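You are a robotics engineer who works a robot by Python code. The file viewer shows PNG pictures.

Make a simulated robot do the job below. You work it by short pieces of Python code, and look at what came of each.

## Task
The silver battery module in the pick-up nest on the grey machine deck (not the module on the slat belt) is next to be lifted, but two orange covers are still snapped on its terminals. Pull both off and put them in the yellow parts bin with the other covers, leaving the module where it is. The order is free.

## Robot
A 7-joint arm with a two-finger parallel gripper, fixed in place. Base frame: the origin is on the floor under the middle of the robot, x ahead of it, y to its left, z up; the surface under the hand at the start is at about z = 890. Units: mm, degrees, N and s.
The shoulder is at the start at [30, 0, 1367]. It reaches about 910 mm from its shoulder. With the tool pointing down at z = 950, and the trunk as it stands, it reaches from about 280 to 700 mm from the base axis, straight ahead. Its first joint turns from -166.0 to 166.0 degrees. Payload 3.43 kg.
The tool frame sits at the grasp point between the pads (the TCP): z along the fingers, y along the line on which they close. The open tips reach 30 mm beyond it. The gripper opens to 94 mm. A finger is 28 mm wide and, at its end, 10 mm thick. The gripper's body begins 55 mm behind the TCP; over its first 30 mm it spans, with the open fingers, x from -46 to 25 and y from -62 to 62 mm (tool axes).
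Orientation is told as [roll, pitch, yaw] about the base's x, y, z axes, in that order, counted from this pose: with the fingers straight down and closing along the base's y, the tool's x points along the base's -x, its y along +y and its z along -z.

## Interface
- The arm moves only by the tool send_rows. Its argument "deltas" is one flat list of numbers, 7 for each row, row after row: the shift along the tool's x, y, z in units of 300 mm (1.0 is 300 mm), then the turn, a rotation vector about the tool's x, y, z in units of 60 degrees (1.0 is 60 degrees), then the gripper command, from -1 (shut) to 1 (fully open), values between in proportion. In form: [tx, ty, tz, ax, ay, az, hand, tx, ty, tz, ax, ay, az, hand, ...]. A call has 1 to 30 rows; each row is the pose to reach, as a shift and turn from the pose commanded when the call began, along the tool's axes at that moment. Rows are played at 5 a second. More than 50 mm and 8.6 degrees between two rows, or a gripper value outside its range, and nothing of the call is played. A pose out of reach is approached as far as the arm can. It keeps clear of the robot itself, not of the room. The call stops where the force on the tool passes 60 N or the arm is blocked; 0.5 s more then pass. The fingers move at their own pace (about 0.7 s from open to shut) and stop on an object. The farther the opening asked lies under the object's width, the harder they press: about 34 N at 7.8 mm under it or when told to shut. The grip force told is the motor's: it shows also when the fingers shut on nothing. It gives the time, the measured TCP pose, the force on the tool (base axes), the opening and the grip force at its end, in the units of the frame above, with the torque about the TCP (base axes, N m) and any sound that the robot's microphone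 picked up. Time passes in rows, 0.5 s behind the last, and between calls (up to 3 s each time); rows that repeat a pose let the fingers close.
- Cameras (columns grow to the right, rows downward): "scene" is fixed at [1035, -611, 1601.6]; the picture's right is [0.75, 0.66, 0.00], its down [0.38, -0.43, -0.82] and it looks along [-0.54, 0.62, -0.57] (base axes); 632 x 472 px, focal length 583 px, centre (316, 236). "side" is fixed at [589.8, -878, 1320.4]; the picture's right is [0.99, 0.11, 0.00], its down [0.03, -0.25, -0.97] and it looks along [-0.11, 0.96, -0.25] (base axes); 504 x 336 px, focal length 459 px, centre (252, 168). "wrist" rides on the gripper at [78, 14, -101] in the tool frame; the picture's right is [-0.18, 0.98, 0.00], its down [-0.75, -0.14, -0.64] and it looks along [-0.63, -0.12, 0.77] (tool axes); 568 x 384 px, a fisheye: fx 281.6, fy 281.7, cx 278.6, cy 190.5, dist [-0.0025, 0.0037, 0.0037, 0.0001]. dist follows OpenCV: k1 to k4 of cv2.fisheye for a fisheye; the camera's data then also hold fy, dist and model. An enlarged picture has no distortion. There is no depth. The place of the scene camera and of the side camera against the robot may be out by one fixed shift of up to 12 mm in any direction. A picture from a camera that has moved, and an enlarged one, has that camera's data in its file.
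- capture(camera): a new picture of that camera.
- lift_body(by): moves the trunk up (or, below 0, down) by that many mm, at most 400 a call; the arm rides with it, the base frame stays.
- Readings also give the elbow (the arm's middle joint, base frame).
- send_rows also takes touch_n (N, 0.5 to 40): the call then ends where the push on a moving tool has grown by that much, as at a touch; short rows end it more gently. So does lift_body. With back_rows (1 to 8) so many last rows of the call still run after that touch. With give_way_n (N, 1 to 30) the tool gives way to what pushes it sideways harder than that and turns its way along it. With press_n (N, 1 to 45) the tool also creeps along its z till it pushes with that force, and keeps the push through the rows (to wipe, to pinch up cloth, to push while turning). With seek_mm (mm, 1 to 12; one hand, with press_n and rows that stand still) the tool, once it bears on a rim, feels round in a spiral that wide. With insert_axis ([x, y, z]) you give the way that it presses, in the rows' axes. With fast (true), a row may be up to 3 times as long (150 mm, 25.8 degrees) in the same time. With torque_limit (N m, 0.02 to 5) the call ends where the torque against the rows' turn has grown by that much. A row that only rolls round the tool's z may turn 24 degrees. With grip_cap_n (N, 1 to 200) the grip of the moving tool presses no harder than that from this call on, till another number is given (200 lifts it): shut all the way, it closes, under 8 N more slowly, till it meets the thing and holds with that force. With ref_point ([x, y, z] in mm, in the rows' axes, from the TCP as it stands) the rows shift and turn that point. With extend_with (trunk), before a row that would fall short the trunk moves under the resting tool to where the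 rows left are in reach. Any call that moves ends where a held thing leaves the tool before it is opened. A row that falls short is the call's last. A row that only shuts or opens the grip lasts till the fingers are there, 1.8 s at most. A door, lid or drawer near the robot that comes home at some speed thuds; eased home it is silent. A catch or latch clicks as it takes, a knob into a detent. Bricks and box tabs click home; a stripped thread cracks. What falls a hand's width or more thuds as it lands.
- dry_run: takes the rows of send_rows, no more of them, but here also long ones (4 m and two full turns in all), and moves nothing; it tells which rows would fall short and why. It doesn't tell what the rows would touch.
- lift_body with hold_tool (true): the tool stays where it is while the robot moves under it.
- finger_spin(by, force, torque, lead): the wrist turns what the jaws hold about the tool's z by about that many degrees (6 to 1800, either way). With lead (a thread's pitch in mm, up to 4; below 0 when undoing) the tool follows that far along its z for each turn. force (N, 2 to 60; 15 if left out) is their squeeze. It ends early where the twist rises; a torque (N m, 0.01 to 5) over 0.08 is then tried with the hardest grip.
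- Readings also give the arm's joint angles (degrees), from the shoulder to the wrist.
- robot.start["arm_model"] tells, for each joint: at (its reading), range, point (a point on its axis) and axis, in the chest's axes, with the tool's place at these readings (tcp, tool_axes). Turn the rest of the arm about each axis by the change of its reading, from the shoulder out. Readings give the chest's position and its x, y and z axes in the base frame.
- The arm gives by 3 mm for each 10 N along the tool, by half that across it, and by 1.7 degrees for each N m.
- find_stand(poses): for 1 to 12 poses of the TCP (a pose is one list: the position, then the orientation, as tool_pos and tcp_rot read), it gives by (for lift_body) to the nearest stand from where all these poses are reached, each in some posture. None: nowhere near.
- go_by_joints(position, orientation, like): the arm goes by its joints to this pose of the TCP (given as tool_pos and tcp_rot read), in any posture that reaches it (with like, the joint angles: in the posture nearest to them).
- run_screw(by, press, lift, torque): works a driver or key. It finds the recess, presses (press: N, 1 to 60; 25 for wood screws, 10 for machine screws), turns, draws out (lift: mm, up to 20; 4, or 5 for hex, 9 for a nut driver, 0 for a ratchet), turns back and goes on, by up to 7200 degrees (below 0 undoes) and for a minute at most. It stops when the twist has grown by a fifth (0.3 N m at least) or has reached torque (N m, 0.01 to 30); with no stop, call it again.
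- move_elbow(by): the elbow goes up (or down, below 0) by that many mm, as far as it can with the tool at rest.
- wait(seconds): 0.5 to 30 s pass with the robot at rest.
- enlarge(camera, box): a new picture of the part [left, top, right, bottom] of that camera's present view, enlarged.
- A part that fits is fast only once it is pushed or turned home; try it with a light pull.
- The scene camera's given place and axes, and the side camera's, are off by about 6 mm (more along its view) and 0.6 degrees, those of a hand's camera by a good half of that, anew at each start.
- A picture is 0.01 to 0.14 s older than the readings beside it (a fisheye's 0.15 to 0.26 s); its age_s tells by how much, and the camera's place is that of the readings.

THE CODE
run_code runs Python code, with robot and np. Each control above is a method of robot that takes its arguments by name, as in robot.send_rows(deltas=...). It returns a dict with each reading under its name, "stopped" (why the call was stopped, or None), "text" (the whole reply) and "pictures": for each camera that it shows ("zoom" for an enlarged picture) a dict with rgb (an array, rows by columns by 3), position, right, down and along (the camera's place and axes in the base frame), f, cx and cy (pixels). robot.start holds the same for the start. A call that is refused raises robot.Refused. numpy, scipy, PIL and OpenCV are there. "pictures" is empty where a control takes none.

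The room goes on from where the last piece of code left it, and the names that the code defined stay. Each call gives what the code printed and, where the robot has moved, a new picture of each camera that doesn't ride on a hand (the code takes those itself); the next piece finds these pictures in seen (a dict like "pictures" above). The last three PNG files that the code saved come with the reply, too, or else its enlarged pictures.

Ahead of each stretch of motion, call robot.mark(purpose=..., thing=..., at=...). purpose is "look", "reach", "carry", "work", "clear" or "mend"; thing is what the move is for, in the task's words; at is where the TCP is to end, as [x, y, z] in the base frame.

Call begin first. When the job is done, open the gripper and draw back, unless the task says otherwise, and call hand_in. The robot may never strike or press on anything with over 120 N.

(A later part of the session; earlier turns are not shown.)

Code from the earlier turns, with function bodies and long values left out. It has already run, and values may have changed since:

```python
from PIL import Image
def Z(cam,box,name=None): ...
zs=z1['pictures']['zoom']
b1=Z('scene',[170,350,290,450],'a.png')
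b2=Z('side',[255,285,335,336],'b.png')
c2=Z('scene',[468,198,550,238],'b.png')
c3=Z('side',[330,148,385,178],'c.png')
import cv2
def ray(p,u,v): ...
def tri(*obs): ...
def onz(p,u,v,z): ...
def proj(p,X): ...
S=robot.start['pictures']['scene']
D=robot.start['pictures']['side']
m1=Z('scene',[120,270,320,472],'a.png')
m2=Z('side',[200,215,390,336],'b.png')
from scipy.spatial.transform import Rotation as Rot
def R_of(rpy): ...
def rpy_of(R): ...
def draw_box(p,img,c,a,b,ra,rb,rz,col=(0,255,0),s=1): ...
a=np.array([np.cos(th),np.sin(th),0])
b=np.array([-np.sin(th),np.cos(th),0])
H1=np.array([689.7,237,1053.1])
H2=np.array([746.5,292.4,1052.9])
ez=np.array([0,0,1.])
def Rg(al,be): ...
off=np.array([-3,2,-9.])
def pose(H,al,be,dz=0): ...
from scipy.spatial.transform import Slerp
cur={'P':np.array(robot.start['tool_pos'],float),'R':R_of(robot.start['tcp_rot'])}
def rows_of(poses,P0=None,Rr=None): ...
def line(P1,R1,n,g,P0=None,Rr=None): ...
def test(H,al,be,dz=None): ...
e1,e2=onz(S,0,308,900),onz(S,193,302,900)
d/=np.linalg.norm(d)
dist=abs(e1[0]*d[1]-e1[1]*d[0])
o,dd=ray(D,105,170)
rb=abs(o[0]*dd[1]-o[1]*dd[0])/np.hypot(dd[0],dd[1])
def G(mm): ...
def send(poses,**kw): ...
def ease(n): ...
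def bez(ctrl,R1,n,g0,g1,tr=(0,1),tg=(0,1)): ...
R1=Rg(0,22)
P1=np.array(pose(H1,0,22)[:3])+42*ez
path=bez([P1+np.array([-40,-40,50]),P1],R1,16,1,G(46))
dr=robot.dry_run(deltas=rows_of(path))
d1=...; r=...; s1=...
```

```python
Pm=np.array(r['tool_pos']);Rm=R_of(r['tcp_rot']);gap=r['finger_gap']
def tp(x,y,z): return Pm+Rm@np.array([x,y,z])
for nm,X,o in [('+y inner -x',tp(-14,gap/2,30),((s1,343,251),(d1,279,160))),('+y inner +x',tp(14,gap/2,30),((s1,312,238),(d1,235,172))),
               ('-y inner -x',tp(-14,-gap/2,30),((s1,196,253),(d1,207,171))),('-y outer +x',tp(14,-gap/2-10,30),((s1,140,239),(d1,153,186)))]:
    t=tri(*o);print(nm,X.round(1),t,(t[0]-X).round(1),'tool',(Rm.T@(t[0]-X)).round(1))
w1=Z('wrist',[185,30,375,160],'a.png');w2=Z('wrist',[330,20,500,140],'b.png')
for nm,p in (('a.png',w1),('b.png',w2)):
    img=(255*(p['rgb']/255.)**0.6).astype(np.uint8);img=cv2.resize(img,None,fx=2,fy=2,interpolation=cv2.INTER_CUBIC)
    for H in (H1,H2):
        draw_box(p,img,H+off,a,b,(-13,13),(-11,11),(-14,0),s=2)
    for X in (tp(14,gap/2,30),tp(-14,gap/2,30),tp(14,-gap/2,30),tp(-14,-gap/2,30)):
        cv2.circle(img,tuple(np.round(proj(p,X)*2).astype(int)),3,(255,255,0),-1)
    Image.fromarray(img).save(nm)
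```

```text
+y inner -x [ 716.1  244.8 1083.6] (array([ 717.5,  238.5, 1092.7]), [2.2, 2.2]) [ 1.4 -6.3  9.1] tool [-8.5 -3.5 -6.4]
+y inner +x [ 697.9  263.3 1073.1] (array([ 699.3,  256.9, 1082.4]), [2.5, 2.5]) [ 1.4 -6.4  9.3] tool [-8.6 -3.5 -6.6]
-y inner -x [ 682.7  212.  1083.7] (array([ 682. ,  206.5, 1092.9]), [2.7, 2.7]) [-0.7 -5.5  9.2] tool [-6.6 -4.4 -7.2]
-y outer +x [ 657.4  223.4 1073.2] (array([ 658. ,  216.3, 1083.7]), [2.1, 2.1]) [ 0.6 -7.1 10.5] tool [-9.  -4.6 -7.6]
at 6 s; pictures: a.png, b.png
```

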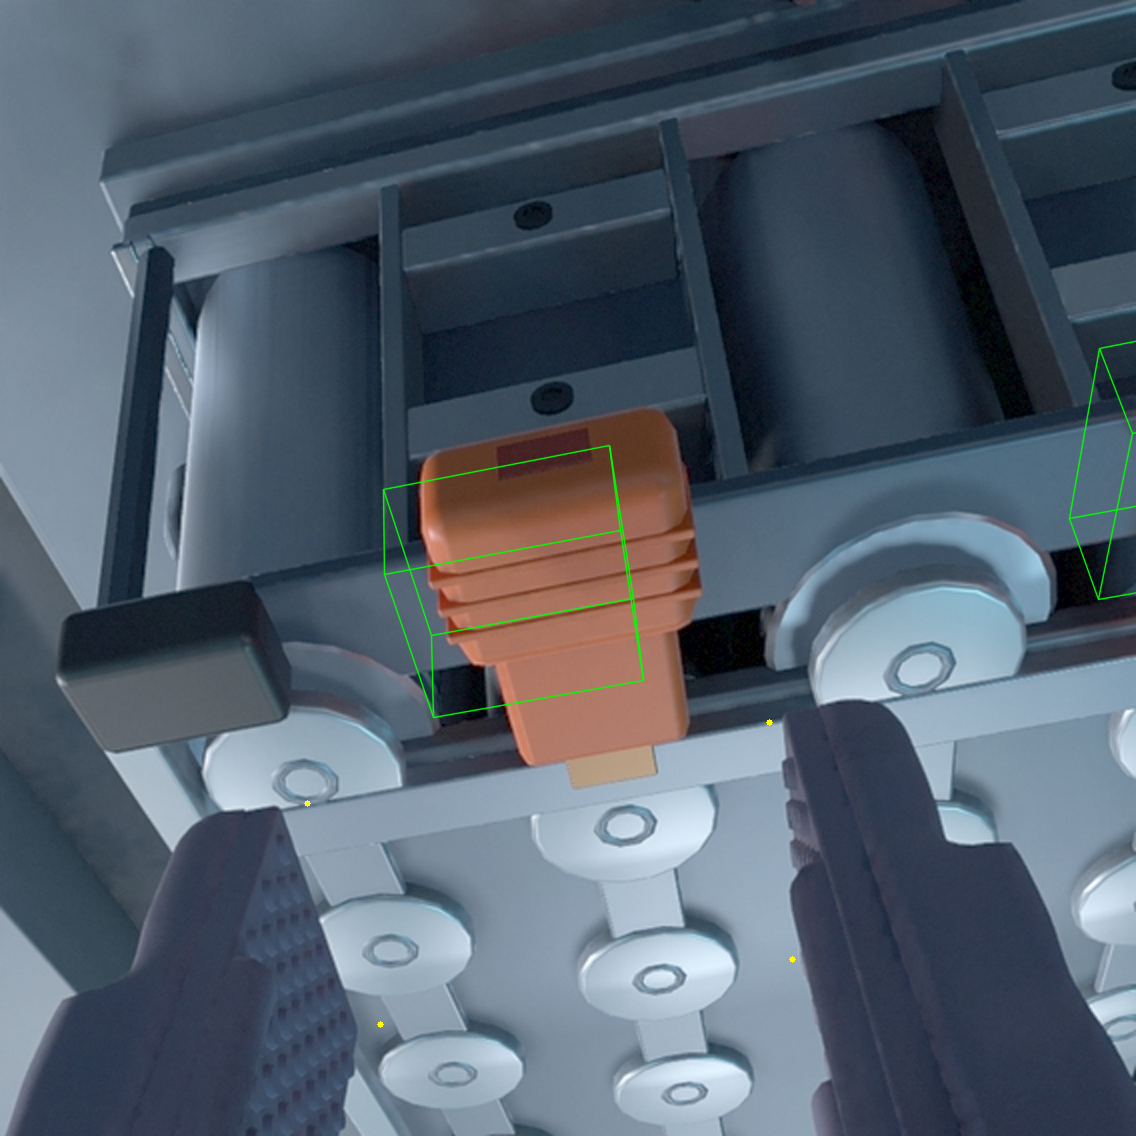

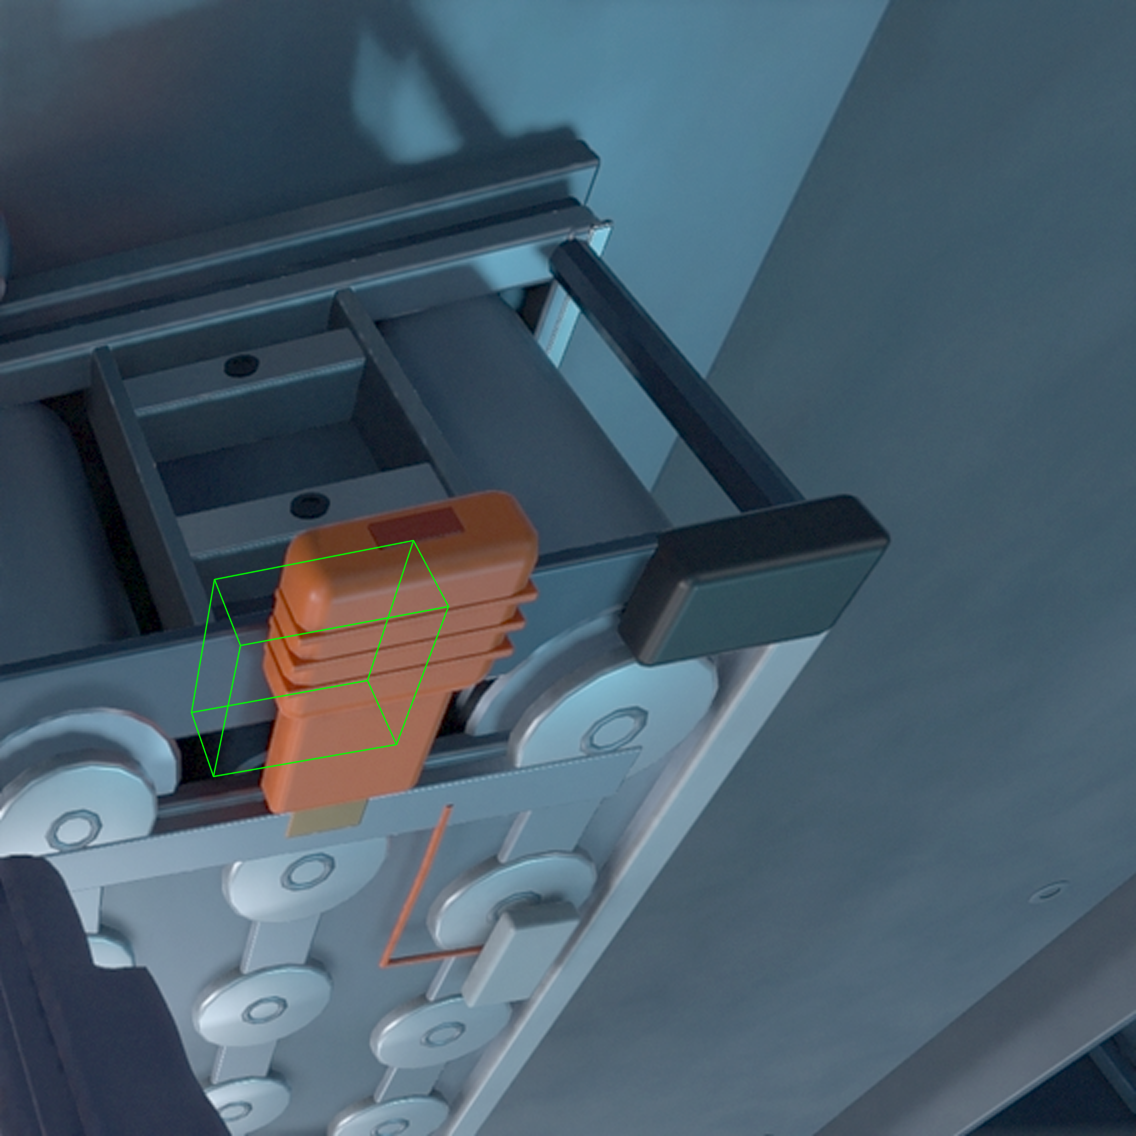

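```python
from scipy.optimize import least_squares
obs={'A':[('w',w1,305/2,781/2),('s',zs,72,241),('d',c3,103,226)],
'B':[('w',w1,921/2,669/2),('w',w2,74/2,830/2),('s',zs,334,234),('d',c3,300,180)],
'C':[('w',w1,625/2,825/2),('s',zs,223,279),('d',c3,267,217.5)],
'D':[('w',w1,391/2,950/2),('s',zs,110,317),('d',c3,224,256.5)],
'E':[('w',w1,657/2,978/2),('s',zs,267,353),('d',c3,391,247.5)],
'F':[('w',w2,613/2,730/2),('s',zs,594,227),('d',c3,484,138)],
'G':[('w',w2,308/2,872/2),('s',zs,489,270),('d',c3,454,173)],
't1':[('w',w1,612/2,766/2),('s',zs,211,247),('d',c3,222,206)],
't2':[('w',w2,326/2,818/2),('s',zs,474,240),('d',c3,412,161)]}
fing=[((-1,1,0),[('s',s1,343,251),('d',d1,279,160)]),((1,1,0),[('s',s1,312,238),('d',d1,235,172),('w',w1,783/2,712/2)]),
((-1,-1,0),[('s',s1,196,253),('d',d1,207,171),('w',w1,357/2,1030/2)]),((1,-1,0),[('w',w1,280/2,807/2)])]
def adj(p,x):
    q=dict(p);Rc=Rot.from_rotvec(x[3:],degrees=True).as_matrix();q['position']=p['position']+x[:3]
    for k in ('right','down','along'): q[k]=Rc@p[k]
    return q
names=list(obs)
def unpack(x): return {'s':x[0:6]+np.r_[x[18:21],0,0,0],'d':x[6:12]+np.r_[x[18:21],0,0,0],'w':x[12:18]},x[21:24],x[24:].reshape(-1,3)
def res(x):
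    C,fg,X=unpack(x);o=[]
    for n,Xi in zip(names,X):
        for c,p,u,v in obs[n]: o+=list(proj(adj(p,C[c]),Xi)-[u,v])
    for (sx,sy,_),ob in fing:
        Xi=tp(sx*(13.5+fg[0]),sy*(gap/2+1+fg[1]),30+fg[2])
        for c,p,u,v in ob: o+=list((proj(adj(p,C[c]),Xi)-[u,v])/1.5)
    o+=list(x[:12]/np.array([4,4,4,.4,.4,.4]*2))+list(x[12:18]/np.array([2,2,2,.25,.25,.25]))+list(x[18:21]/7)+list(fg/0.7)
    o+=list((X[:7,2]-X[:7,2].mean())/0.3)
    return np.array(o)
x0=np.r_[np.zeros(24),np.concatenate([tri(*[o[1:] for o in obs[n]])[0] for n in names])]
sol=least_squares(res,x0);C,fg,X=unpack(sol.x)
print(sol.cost,{k:v.round(2) for k,v in C.items()},fg.round(2))
for n,Xi in zip(names,X): print(n,Xi.round(1))
XX=dict(zip(names,X));dv=XX['F']-XX['A'];print('angle',np.degrees(np.arctan2(dv[1],dv[0])))
A=lambda c,p: adj(p,C[c])
print('head1',tri((A('s',c2),138,191),(A('d',c3),118,155),(A('w',w1),569/2,585/2)))
print('head2',tri((A('s',c2),480,183),(A('d',c3),308,114),(A('w',w2),410/2,645/2)))
print('rib1 right',tri((A('s',c2),202,191),(A('w',w1),699/2,563/2)),'rib2 right',tri((A('s',c2),545,184),(A('w',w2),524/2,623/2)))
print('block1',tri((A('s',s1),133,351),(A('w',w1),262/2,648/2)),tri((A('s',s1),142,371),(A('w',w1),284/2,720/2)))
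print('block2',tri((A('s',s1),587,341),(A('w',w2),687/2,582/2)),tri((A('s',s1),603,359),(A('w',w2),643/2,662/2)))
```

```text
26.127136018784835 {'s': array([ 0.6 , -5.42, -4.4 ,  0.48, -0.58,  0.25]), 'd': array([  0.11,  -6.17, -12.01,   0.17,  -0.07,   0.03]), 'w': array([ 2.97, -2.14, -2.59, -0.11,  0.06, -0.2 ])} [ 0.46  0.34 -0.54]
A [ 682.   195.1 1035.7]
B [ 739.3  253.  1035.7]
C [ 725.4  209.  1035.4]
D [ 710.3  166.8 1035.8]
E [ 753.3  181.  1035.8]
F [ 796.9  310.5 1035.7]
G [ 782.4  267.2 1035.5]
t1 [ 715.2  219.4 1036.4]
t2 [ 772.6  277.  1036.5]
angle 45.10096112243677
head1 (array([ 689.3,  245.6, 1043.2]), [0.3, 0.2, 0.2])
head2 (array([ 746.6,  303. , 1043.2]), [0.4, 0.3, 0.3])
rib1 right (array([ 699.9,  255.6, 1043.4]), [0.1, 0.1]) rib2 right (array([ 757.4,  313.1, 1043. ]), [0.2, 0.2])
block1 (array([ 666.2,  215.1, 1037.7]), [0.5, 0.5]) (array([ 674. ,  206. , 1037.7]), [0.2, 0.2])
block2 (array([ 777. ,  327.1, 1036.9]), [0.2, 0.2]) (array([ 785.8,  318.7, 1037.2]), [0.5, 0.5])
at 6 s; pictures: none, as the robot has not moved
```

```python
th=np.radians(45.1);a=np.array([np.cos(th),np.sin(th),0]);b=np.array([-np.sin(th),np.cos(th),0])
K1=np.array([689.3,245.6,1043.2]);K2=np.array([746.6,303.0,1043.2])
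cur['P']=Pm.copy();cur['R']=Rm.copy()
Rg1=Rg(0,30);Pg1=K1+11*b-14.5*ez-Rg1@np.array([14,0,30.])
robot.mark(purpose='reach',thing='first orange cover',at=[float(x) for x in Pg1])
r=send(bez([Pg1+20*ez,Pg1],Rg1,8,G(46),G(46),tr=(0,0.7)),touch_n=6)
if not r['stopped']:
    r=send([(cur['P'],cur['R'],-1)])
w3=Z('wrist',[185,60,375,200],'a.png');s2=Z('scene',[440,170,550,250],'b.png');d2=Z('side',[310,130,390,185],'c.png')
```

```text
time: 8.1
tool_pos: [678.7, 255.4, 1062.2]
tcp_rot: [0.4, -29.8, -45.4]
force: [0.3, 0.5, 0.6]
wrist_torque: [-0.02, 0.01, -0.04]
finger_gap: 47.1
finger_force: 0.4
joint angles: [-37.1, 65.9, -18.1, 52.1, -14.9, 56.0, 83.5]
elbow: [313.4, 201.7, 1351.2]
joints allow a turn about the tool's z of: [100.0, -270.0]
trunk travel left (down, up): [-246.0, 344.0]
chest position: [0.6, 0.6, 1236.6]
chest axes: [[1.0, 0.0, -0.0002], [0.0, 1.0, -0.0001], [0.0002, 0.0001, 1.0]]
cmd [ 679.5  255.4 1061.7] [  0.  -30.  -44.9]
time: 8.8
tool_pos: [678.4, 254.6, 1062.3]
tcp_rot: [0.3, -29.8, -45.4]
force: [-0.9, -0.6, 0.4]
mean force: [-0.13, 0.0, 1.17]
wrist_torque: [-0.02, 0.03, 0.01]
finger_gap: 26.8
finger_force: 33.8
joint angles: [-37.2, 65.8, -18.2, 52.3, -14.9, 55.9, 83.5]
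elbow: [314.7, 199.8, 1351.2]
joints allow a turn about the tool's z of: [100.0, -270.0]
trunk travel left (down, up): [-246.0, 344.0]
chest position: [0.5, 0.6, 1236.5]
chest axes: [[1.0, 0.0, -0.0002], [0.0, 1.0, -0.0001], [0.0002, 0.0001, 1.0]]
heard: pop
cmd [ 679.5  255.4 1061.7] [  0.  -30.  -44.9]
at 9 s; pictures: scene, side, a.png, b.png, c.png
```

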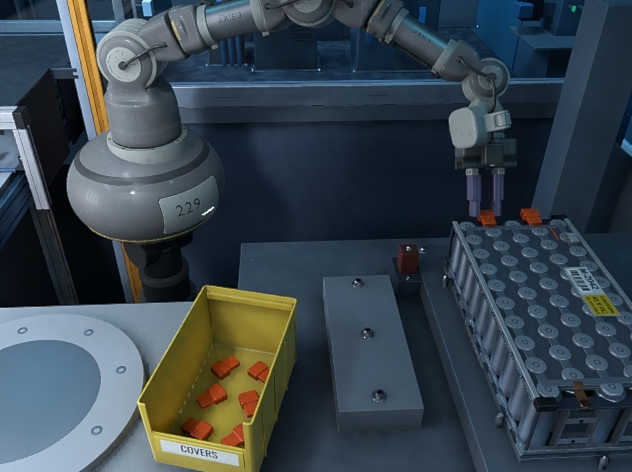

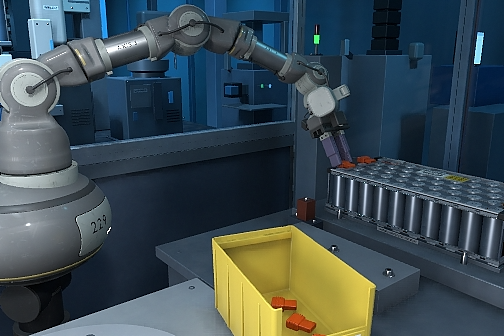

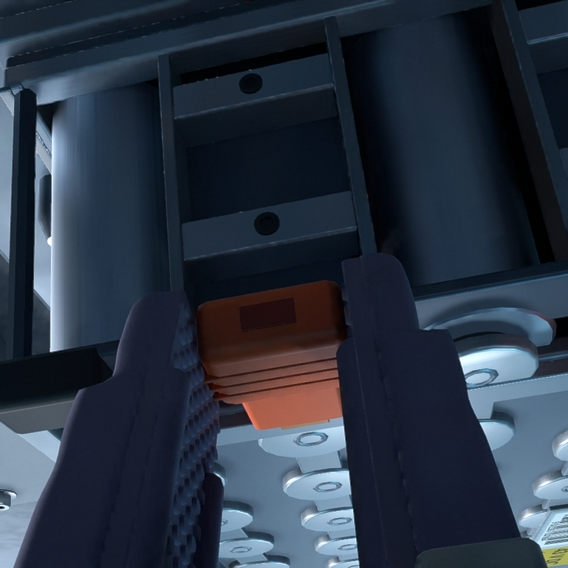

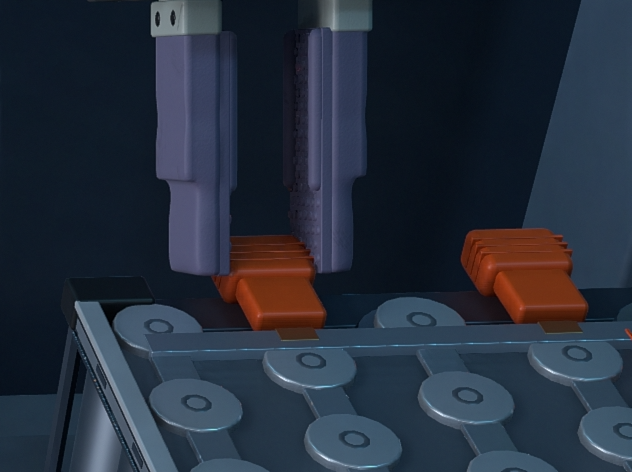

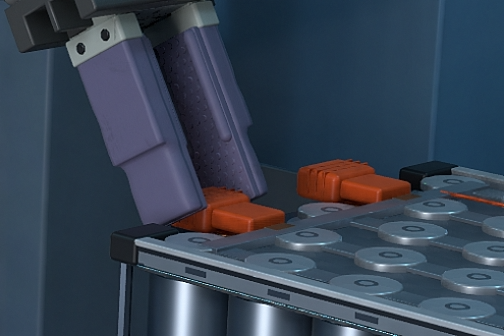

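```python
Pu=cur['P']+35*ez
robot.mark(purpose='work',thing='first orange cover',at=[float(x) for x in Pu])
r=send(line(Pu,cur['R'],7,-1),touch_n=35)
w3=Z('wrist',[185,40,375,200],'a.png');s2=Z('scene',[440,165,550,245],'b.png');d2=Z('side',[310,125,390,180],'c.png')
# bin, in the corrected cameras
BC=[tri((A('s',m1),*u),(A('d',m2),*v)) for u,v in (((282,38),(35,76)),((495,69),(245,43)),((388,358),(465,205)),((127,310),(197,267)))]
print(BC)
print('covers in bin',tri((A('s',b1),448,90),(A('d',b2),146,118)),tri((A('s',b1),405,220),(A('d',b2),258,228)))
for uv in ((272,88),(325,57),(448,90),(262,195),(200,228),(405,220),(185,378),(125,350),(320,425)): print(onz(A('s',b1),*uv,908))
print('floor corner',onz(A('s',m1),304,175,893),onz(A('d',m2),238,212,893))
```

```text
time: 10.7
tool_pos: [679.7, 255.8, 1095.4]
tcp_rot: [0.4, -29.9, -45.4]
force: [0.6, 0.0, 0.1]
wrist_torque: [0.02, -0.01, 0.0]
finger_gap: 26.8
finger_force: 34.5
joint angles: [-37.1, 63.0, -18.1, 51.7, -14.8, 58.8, 81.9]
elbow: [310.1, 199.5, 1371.2]
joints allow a turn about the tool's z of: [100.0, -270.0]
trunk travel left (down, up): [-246.0, 344.0]
chest position: [0.6, 0.6, 1236.6]
chest axes: [[1.0, 0.0, -0.0003], [0.0, 1.0, -0.0001], [0.0003, 0.0001, 1.0]]
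cmd [ 679.5  255.4 1096.7] [  0.  -30.  -44.9]
[(array([ 449.4, -200.1, 1013.5]), [0.8, 0.8]), (array([ 575.5, -127.4, 1012.9]), [0.4, 0.4]), (array([ 688.4, -328.9, 1012.4]), [0.2, 0.2]), (array([ 562. , -399.6, 1011.7]), [0.5, 0.5])]
covers in bin (array([ 556.8, -197.2,  903.9]), [1.0, 1.0]) (array([ 586.8, -244.6,  904.1]), [0.2, 0.2])
[ 517.1 -238.6  908. ]
[ 519.8 -217.8  908. ]
[ 560.8 -200.4  908. ]
[ 548.7 -270.3  908. ]
[ 544.4 -291.8  908. ]
[ 589.6 -246.8  908. ]
[ 584.1 -330.6  908. ]
[ 563.1 -336.2  908. ]
[ 625.9 -314.8  908. ]
floor corner [ 459.  -202.4  893. ] [ 573.5 -133.1  893. ]
at 11 s; pictures: scene, side, a.png, b.png, c.png
```

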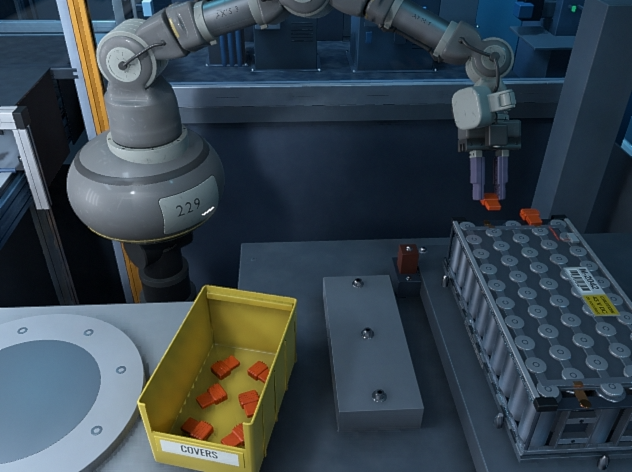

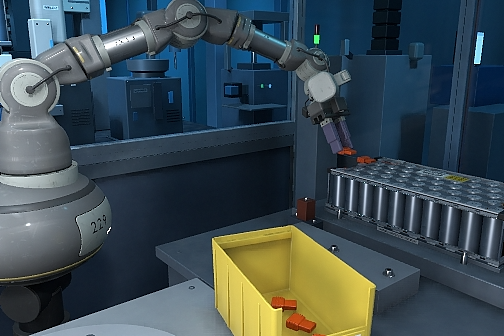

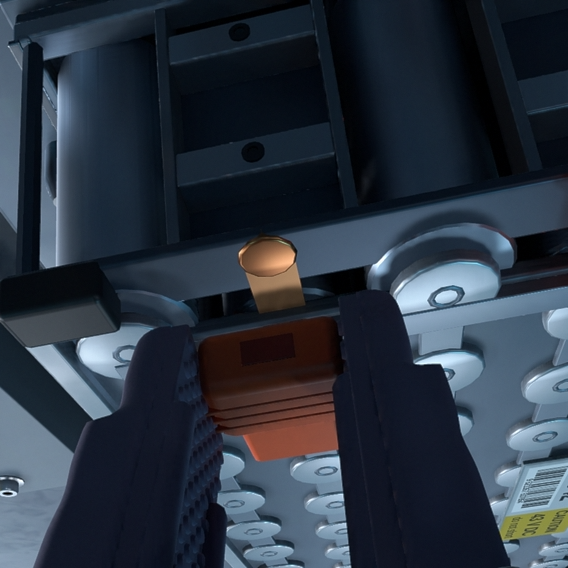

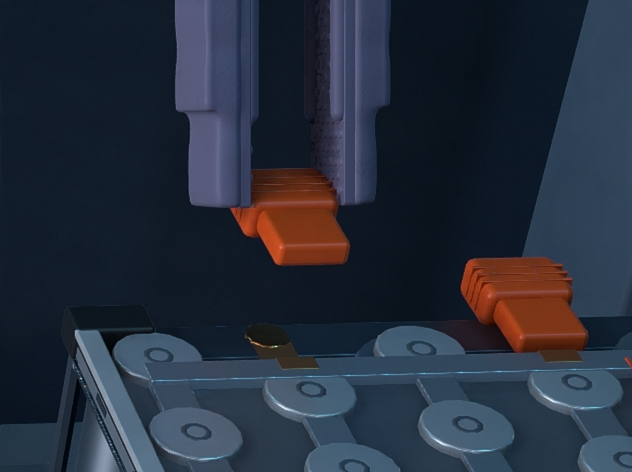

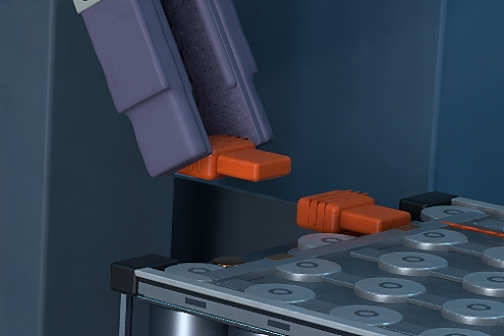

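```python
Bc=np.mean([x[0] for x in BC],axis=0);tb=np.radians(29.5)
la=np.array([np.cos(tb),np.sin(tb),0]);lb=np.array([-np.sin(tb),np.cos(tb),0])
Rb=R_of([0,0,29.5-90])
def smooth_path(wps,rad,R1,n,g0,g1,tr=(0,1),tg=(0,1)):
    "polyline with rounded corners, eased along its length"
    Wp=[cur['P']]+[np.array(x,float) for x in wps];pts=[Wp[0]]
    for i in range(1,len(Wp)-1):
        u=Wp[i-1]-Wp[i];v=Wp[i+1]-Wp[i];ri,ro=rad[i-1]
        p0=Wp[i]+u/np.linalg.norm(u)*ri;p2=Wp[i]+v/np.linalg.norm(v)*ro
        pts+=[(1-t)**2*p0+2*t*(1-t)*Wp[i]+t*t*p2 for t in np.linspace(0,1,20)]
    pts=np.array(pts+[Wp[-1]]);s=np.r_[0,np.cumsum(np.linalg.norm(np.diff(pts,axis=0),axis=1))];s/=s[-1]
    sl=Slerp([0,1],Rot.from_matrix([cur['R'],R1]));out=[]
    for t in ease(n):
        P=np.array([np.interp(t,s,pts[:,k]) for k in range(3)])
        sr=np.clip((t-tr[0])/(tr[1]-tr[0]),0,1);sg=np.clip((t-tg[0])/(tg[1]-tg[0]),0,1)
        out.append((P,sl(sr).as_matrix(),g0+(g1-g0)*sg))
    return out
def show(path):
    prev=cur['P']
    for P,R,g in path:
        print(P.round(),'bin',round((P-Bc)@la),round((P-Bc)@lb),rpy_of(R).round(),'step',round(np.linalg.norm(P-prev)));prev=P
Pb1=Bc+2*la-25*lb;Pb1[2]=948
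top=Pb1.copy();top[2]=1125
path=smooth_path([cur['P']+np.array([-12,-45,28]),top,Pb1],[(40,60),(90,70)],Rb,27,-1,-1,tr=(0.05,0.7))
show(path)
dr=robot.dry_run(deltas=rows_of(path));print(dr['text'])
if 'every row' in dr['text']:
    robot.mark(purpose='carry',thing='first orange cover',at=[float(x) for x in Pb1])
    r=send(path)
    Wb=robot.capture(camera='wrist')['pictures']['wrist'];Image.fromarray(Wb['rgb']).save('a.png')
    Z('scene',[130,250,330,460],'b.png');Z('side',[220,200,390,336],'c.png')
```

```text
[ 679.  253. 1098.] bin 350 396 [  0. -30. -45.] step 3
[ 677.  246. 1102.] bin 345 391 [  0. -30. -45.] step 8
[ 674.  235. 1109.] bin 338 383 [  0. -30. -45.] step 13
[ 670.  219. 1115.] bin 326 371 [  0. -30. -45.] step 18
[ 666.  199. 1121.] bin 313 355 [  0. -28. -46.] step 22
[ 661.  174. 1124.] bin 296 336 [  0. -26. -47.] step 25
[ 657.  146. 1125.] bin 278 314 [  1. -25. -48.] step 28
[ 651.  115. 1125.] bin 259 290 [  1. -23. -49.] step 31
[ 646.   82. 1125.] bin 237 264 [  1. -20. -50.] step 34
[ 640.   47. 1125.] bin 215 236 [  1. -18. -51.] step 36
[ 633.   11. 1125.] bin 191 207 [  1. -16. -53.] step 37
[ 627.  -27. 1125.] bin 167 178 [  1. -13. -54.] step 38
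[ 620.  -65. 1125.] bin 143 148 [  1. -10. -55.] step 39
[ 614. -103. 1125.] bin 118 118 [  1.  -8. -57.] step 39
[ 607. -142. 1125.] bin 94 88 [  1.  -5. -58.] step 39
[ 601. -179. 1125.] bin 70 58 [  0.  -3. -59.] step 38
[ 595. -216. 1124.] bin 46 29 [  0.  -0. -60.] step 37
[ 589. -249. 1115.] bin 25 3 [  0.   0. -61.] step 35
[ 585. -275. 1094.] bin 9 -17 [  0.   0. -61.] step 33
[ 583. -284. 1065.] bin 2 -25 [  0.   0. -61.] step 31
[ 583. -285. 1037.] bin 2 -25 [  0.   0. -61.] step 28
[ 583. -285. 1011.] bin 2 -25 [  0.   0. -61.] step 25
[ 583. -285.  990.] bin 2 -25 [  0.   0. -61.] step 22
[ 583. -285.  972.] bin 2 -25 [  0.   0. -61.] step 18
[ 583. -285.  959.] bin 2 -25 [  0.   0. -61.] step 13
[ 583. -285.  951.] bin 2 -25 [  0.   0. -61.] step 8
[ 583. -285.  948.] bin 2 -25 [  0.   0. -61.] step 3
every row is in reach
time: 16.6
tool_pos: [581.4, -284.4, 945.8]
tcp_rot: [0.0, -0.2, -61.0]
force: [-0.1, 0.2, 0.3]
wrist_torque: [-0.01, -0.02, -0.02]
finger_gap: 26.8
finger_force: 33.9
joint angles: [24.6, 65.7, -5.0, 67.4, 6.0, 46.9, 30.1]
elbow: [346.0, -145.9, 1353.8]
joints allow a turn about the tool's z of: [170.0, -230.0]
trunk travel left (down, up): [-246.0, 344.0]
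chest position: [0.7, 0.2, 1236.5]
chest axes: [[1.0, 0.0, -0.0003], [0.0, 1.0, 0.0002], [0.0003, -0.0002, 1.0]]
cmd [ 582.9 -284.8  948. ] [  0.    0.  -60.5]
at 17 s; pictures: scene, side, a.png, b.png, c.png
```

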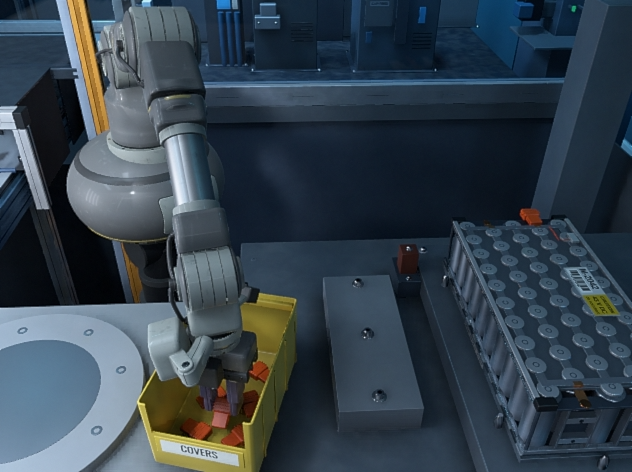

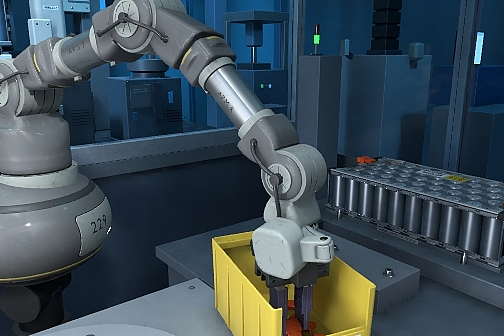

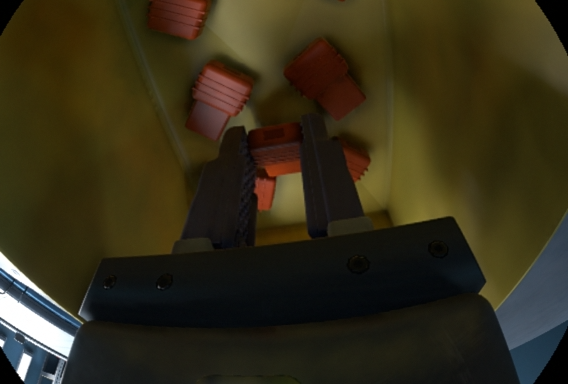

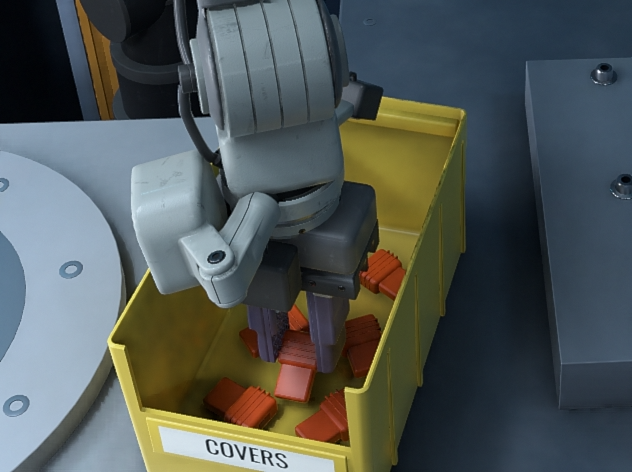

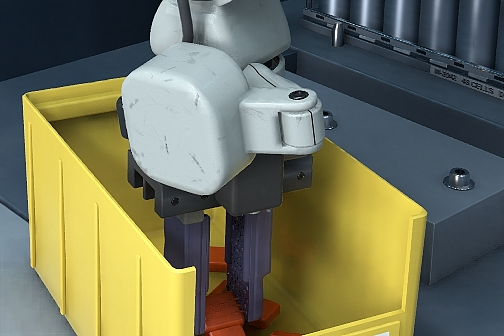

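```python
al2,be2=8.5,50
Rg2=Rg(al2,be2);u2=np.sin(np.radians(be2))*b+np.cos(np.radians(be2))*ez
Pg2=K2+6.5*Rg2[:,0]+1*u2-37*Rg2[:,2]
print('wrist dist',np.linalg.norm(Pg2-205*Rg2[:,2]-[30.4,.5,1236.7]))
Pp2=Pg2-32*Rg2[:,2]-14*Rg2[:,0]
top=cur['P'].copy();top[2]=1125
g=G(44)
path=smooth_path([top,Pp2+np.array([-14,-50,35]),Pp2],[(70,90),(90,45)],Rg2,28,g,g,tr=(0.25,0.95))
show(path)
dr=robot.dry_run(deltas=rows_of(path+[(Pg2,Rg2,g),(Pg2+35*ez,Rg2,g)]));print(dr['text'])
if 'every row' in dr['text']:
    robot.mark(purpose='clear',thing='first orange cover',at=[float(x) for x in cur['P']])
    r=send([(cur['P'],cur['R'],g)])
    assert r['finger_gap']>38
    robot.mark(purpose='reach',thing='second orange cover',at=[float(x) for x in Pp2])
    r=send(path)
    w4=Z('wrist',[185,40,375,180],'a.png');s4=Z('scene',[480,165,590,245],'b.png');Z('scene',[130,270,330,472],'c.png');d4=Z('side',[325,125,405,180])
```

```text
wrist dist 693.5318842972493
[ 583. -285.  951.] bin 2 -25 [  0.   0. -61.] step 3
[ 583. -285.  959.] bin 2 -25 [  0.   0. -61.] step 8
[ 583. -285.  973.] bin 2 -25 [  0.   0. -61.] step 14
[ 583. -285.  991.] bin 2 -25 [  0.   0. -61.] step 18
[ 583. -285. 1014.] bin 2 -25 [  0.   0. -61.] step 23
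[ 583. -285. 1040.] bin 2 -25 [  0.   0. -61.] step 26
[ 583. -284. 1070.] bin 3 -24 [  0.   0. -61.] step 30
[ 586. -271. 1100.] bin 11 -14 [  0.   0. -61.] step 32
[ 591. -242. 1119.] bin 30 8 [  0.   0. -61.] step 35
[ 598. -206. 1125.] bin 54 36 [  1.  -3. -59.] step 37
[ 605. -167. 1126.] bin 79 66 [  2.  -6. -58.] step 39
[ 613. -128. 1126.] bin 106 97 [  3. -10. -57.] step 41
[ 621.  -87. 1126.] bin 132 128 [  4. -14. -56.] step 41
[ 629.  -46. 1126.] bin 160 160 [  4. -18. -55.] step 42
[ 637.   -5. 1127.] bin 187 192 [  5. -21. -53.] step 42
[ 644.   36. 1127.] bin 213 224 [  6. -25. -52.] step 41
[ 652.   75. 1127.] bin 240 255 [  6. -29. -51.] step 41
[ 659.  114. 1127.] bin 265 284 [  7. -33. -50.] step 39
[ 666.  151. 1128.] bin 289 313 [  7. -36. -49.] step 38
[ 673.  186. 1128.] bin 312 340 [  8. -39. -48.] step 35
[ 679.  218. 1127.] bin 333 365 [  8. -42. -47.] step 33
[ 685.  247. 1125.] bin 353 387 [  8. -45. -46.] step 30
[ 691.  272. 1121.] bin 370 407 [  8. -48. -46.] step 26
[ 696.  294. 1115.] bin 385 423 [  8. -50. -45.] step 23
[ 700.  310. 1107.] bin 396 435 [  8. -50. -45.] step 18
[ 703.  321. 1100.] bin 404 443 [  8. -50. -45.] step 14
[ 705.  327. 1095.] bin 409 448 [  8. -50. -45.] step 8
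[ 705.  330. 1093.] bin 411 450 [  8. -50. -45.] step 3
every row is in reach
time: 17.4
tool_pos: [581.0, -284.3, 945.8]
tcp_rot: [0.6, -0.1, -60.9]
force: [-0.2, 0.8, 0.3]
mean force: [0.07, 0.11, -0.12]
wrist_torque: [0.02, 0.01, -0.02]
finger_gap: 43.6
finger_force: 0.1
joint angles: [24.9, 65.6, -4.6, 67.7, 6.2, 46.6, 29.8]
elbow: [342.6, -148.0, 1351.6]
joints allow a turn about the tool's z of: [170.0, -230.0]
trunk travel left (down, up): [-246.0, 344.0]
chest position: [0.6, 0.2, 1236.5]
chest axes: [[1.0, 0.0, -0.0003], [0.0, 1.0, 0.0002], [0.0003, -0.0002, 1.0]]
cmd [ 582.9 -284.8  948. ] [  0.    0.  -60.5]
time: 23.5
tool_pos: [704.5, 329.4, 1091.7]
tcp_rot: [8.6, -49.9, -45.1]
force: [-0.5, 0.1, 0.6]
wrist_torque: [-0.03, 0.0, 0.0]
finger_gap: 43.6
finger_force: 0.1
joint angles: [-47.3, 75.2, -32.2, 39.0, -21.2, 55.9, 93.4]
elbow: [289.0, 250.9, 1302.0]
joints allow a turn about the tool's z of: [90.0, -270.0]
trunk travel left (down, up): [-246.0, 344.0]
chest position: [0.4, 0.2, 1236.3]
chest axes: [[1.0, 0.0, -0.0003], [0.0, 1.0, -0.0002], [0.0003, 0.0002, 1.0]]
cmd [ 705.2  329.8 1093.5] [  8.5 -50.  -44.9]
at 23 s; pictures: scene, side, a.png, b.png, c.png
```

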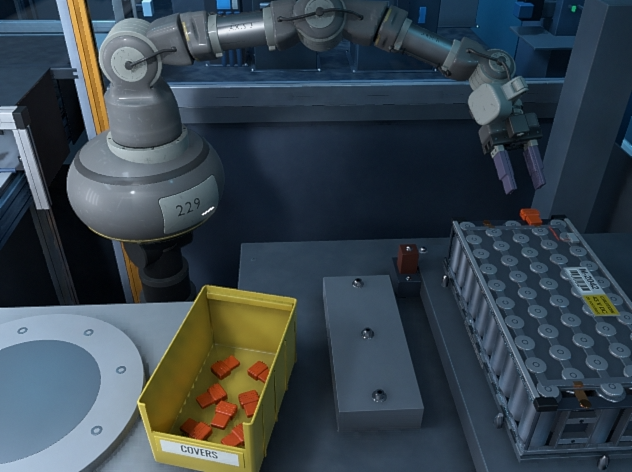

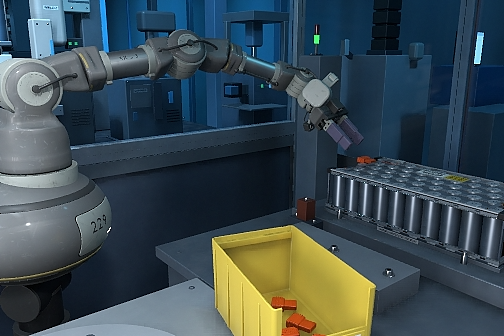

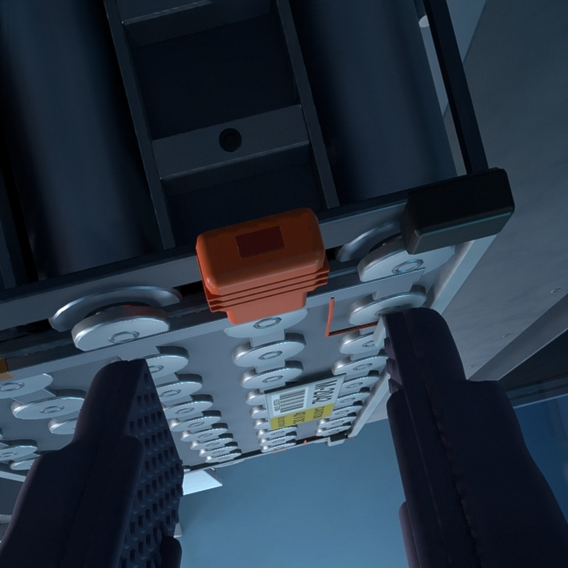

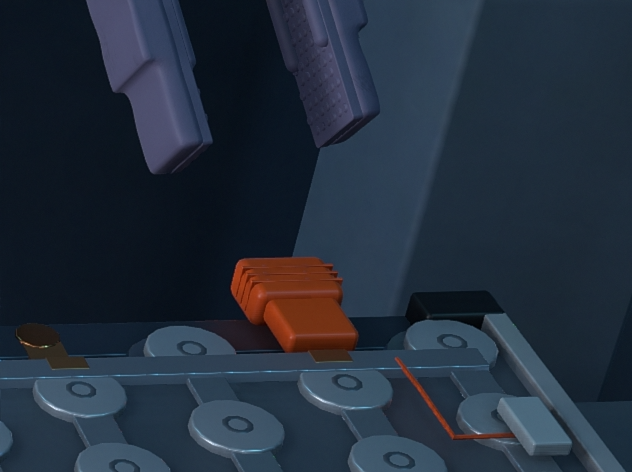

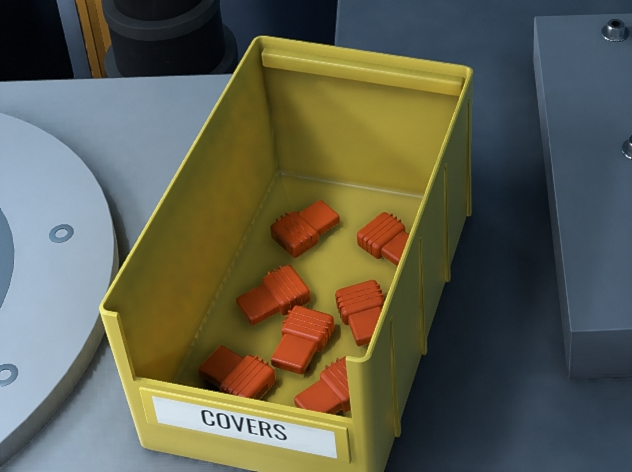

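```python
Pn=np.array(r['tool_pos']);Rn=R_of(r['tcp_rot']);gap2=r['finger_gap']
Cw=np.r_[Rn@Rm.T@C['w'][:3],Rn@Rm.T@C['w'][3:]]
for nm,p in (('a.png',adj(w4,Cw)),('b.png',A('s',s4)),('c.png',A('d',d4))):
    img=(255*(p['rgb']/255.)**0.6).astype(np.uint8);img=cv2.resize(img,None,fx=2,fy=2,interpolation=cv2.INTER_CUBIC)
    draw_box(p,img,K2,a,b,(-14,14),(-11,11),(-14,0),s=2)
    for sx in (-1,1):
        for sy in (-1,1):
            cv2.circle(img,tuple(np.round(proj(p,Pn+Rn@np.array([sx*14,sy*(gap2/2+1.3),29.5]))*2).astype(int)),3,(255,255,0),-1)
    Image.fromarray(img).save(nm)
print(Pg2, Rg2.T@(K2-Pg2))
```

```text
[ 719.38107197  322.40328432 1062.38540301] [-6.5        -0.14780941 37.98901586]
at 23 s; pictures: a.png, b.png, c.png
```

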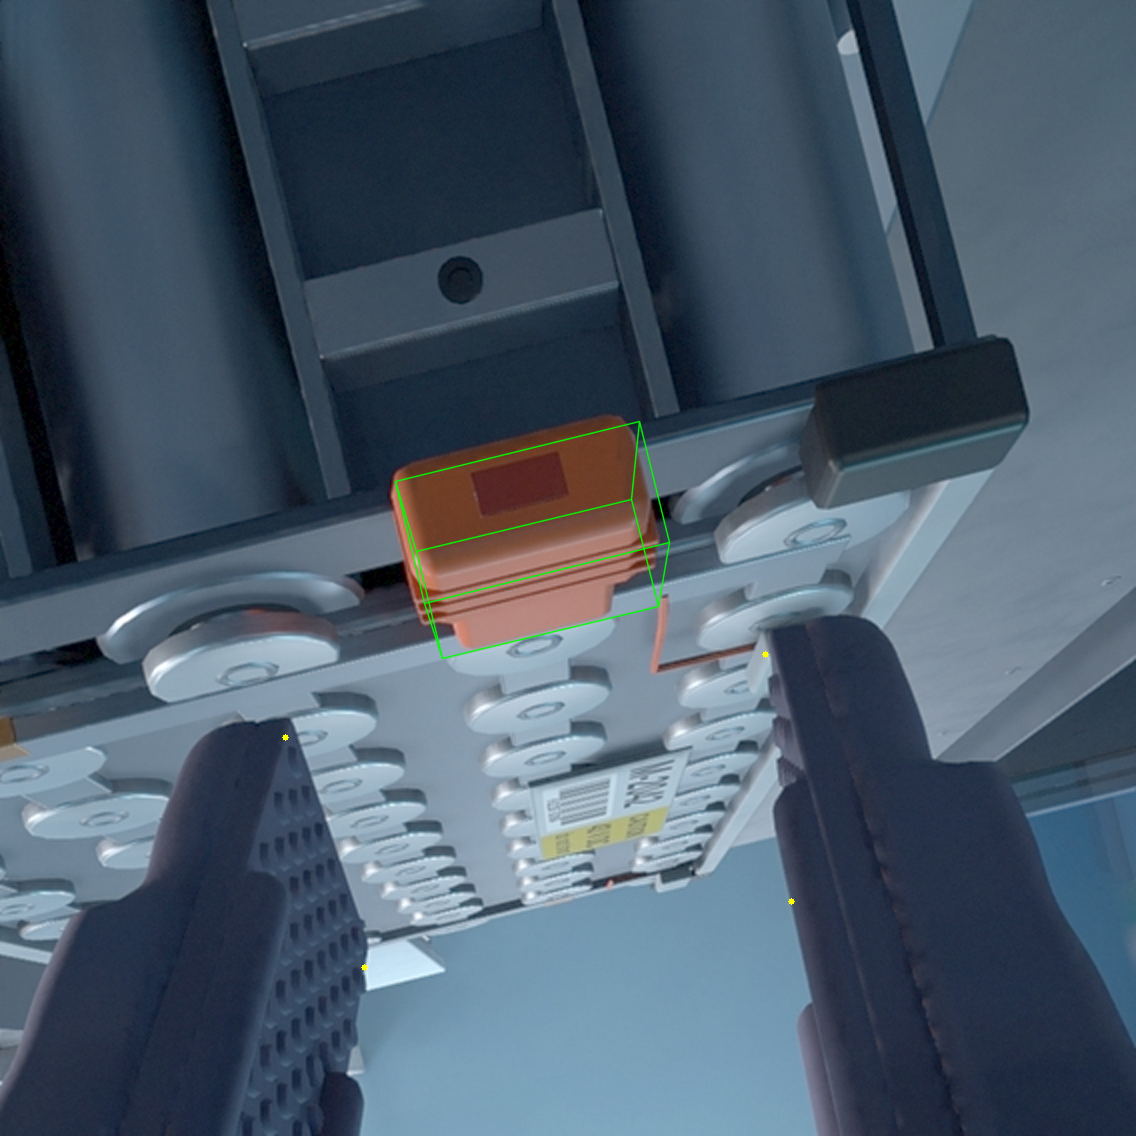

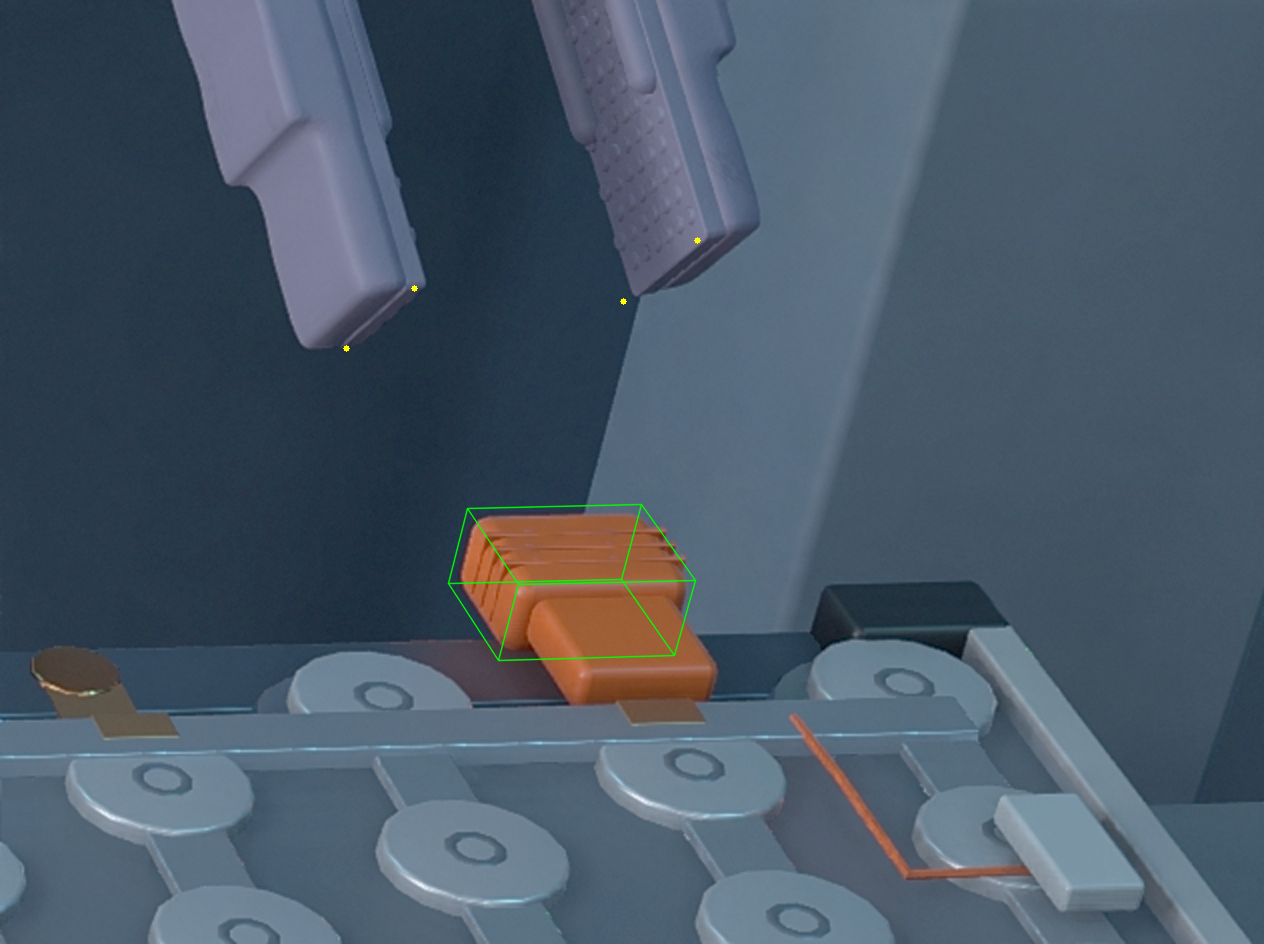

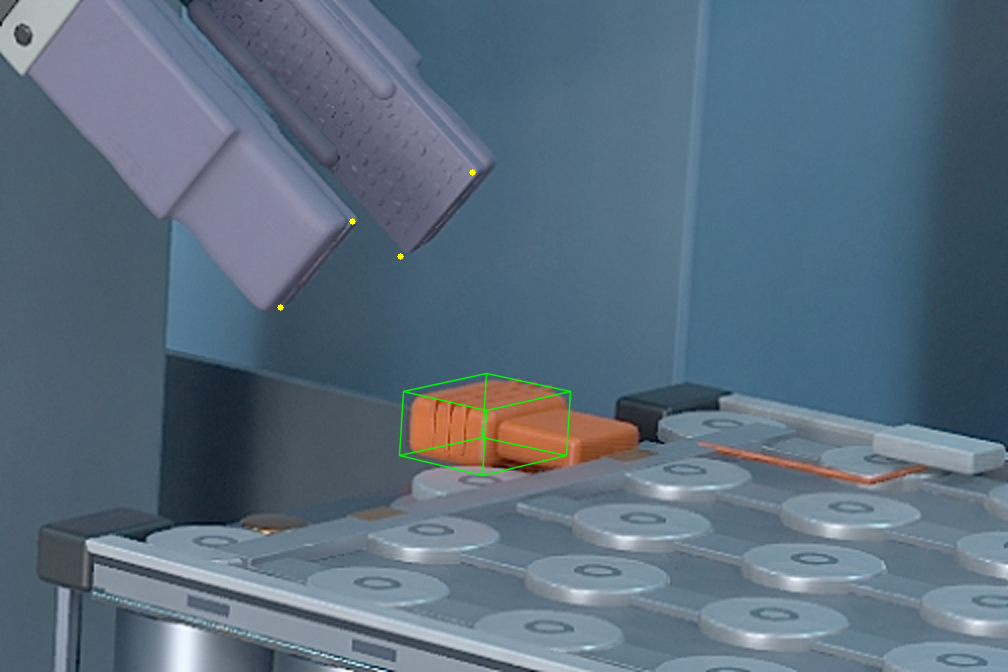

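```python
Rg2=Rg(8,50)
Pg2=K2+6*Rg2[:,0]+1*u2-22*Rg2[:,2]-0.7*a+0.7*ez
print('wrist dist',np.linalg.norm(Pg2-205*Rg2[:,2]-[30.4,.5,1236.7]),Rg2.T@(K2-Pg2))
path=bez([Pg2-18*Rg2[:,2]-3*Rg2[:,0],Pg2],Rg2,8,g,g)
dr=robot.dry_run(deltas=rows_of(path+[(Pg2+35*ez,Rg2,g)]));print(dr['text'])
if 'every row' in dr['text']:
    robot.mark(purpose='reach',thing='second orange cover',at=[float(x) for x in Pg2])
    r=send(path,touch_n=6)
    w5=Z('wrist',[195,70,365,210]);Image.fromarray((255*(w5['rgb']/255.)**0.6).astype(np.uint8)).save('a.png')
    s5=Z('scene',[480,170,590,250],'b.png');d5=Z('side',[325,130,405,185],'c.png')
```

```text
wrist dist 699.3593138892328 [-5.46376889  0.49139343 23.53326167]
every row is in reach
time: 25.9
tool_pos: [727.4, 316.6, 1054.1]
tcp_rot: [8.6, -50.1, -45.4]
force: [0.0, -0.4, 0.0]
wrist_torque: [-0.01, 0.02, 0.0]
finger_gap: 43.6
finger_force: 0.0
joint angles: [-42.3, 83.3, -31.6, 26.9, -20.6, 58.5, 92.5]
elbow: [312.7, 228.9, 1249.1]
joints allow a turn about the tool's z of: [80.0, -270.0]
trunk travel left (down, up): [-246.0, 344.0]
chest position: [0.4, 0.1, 1236.3]
chest axes: [[1.0, 0.0, -0.0003], [0.0, 1.0, -0.0002], [0.0003, 0.0002, 1.0]]
cmd [ 728.8  315.4 1054. ] [  8.  -50.  -44.9]
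at 26 s; pictures: scene, side, a.png, b.png, c.png
```

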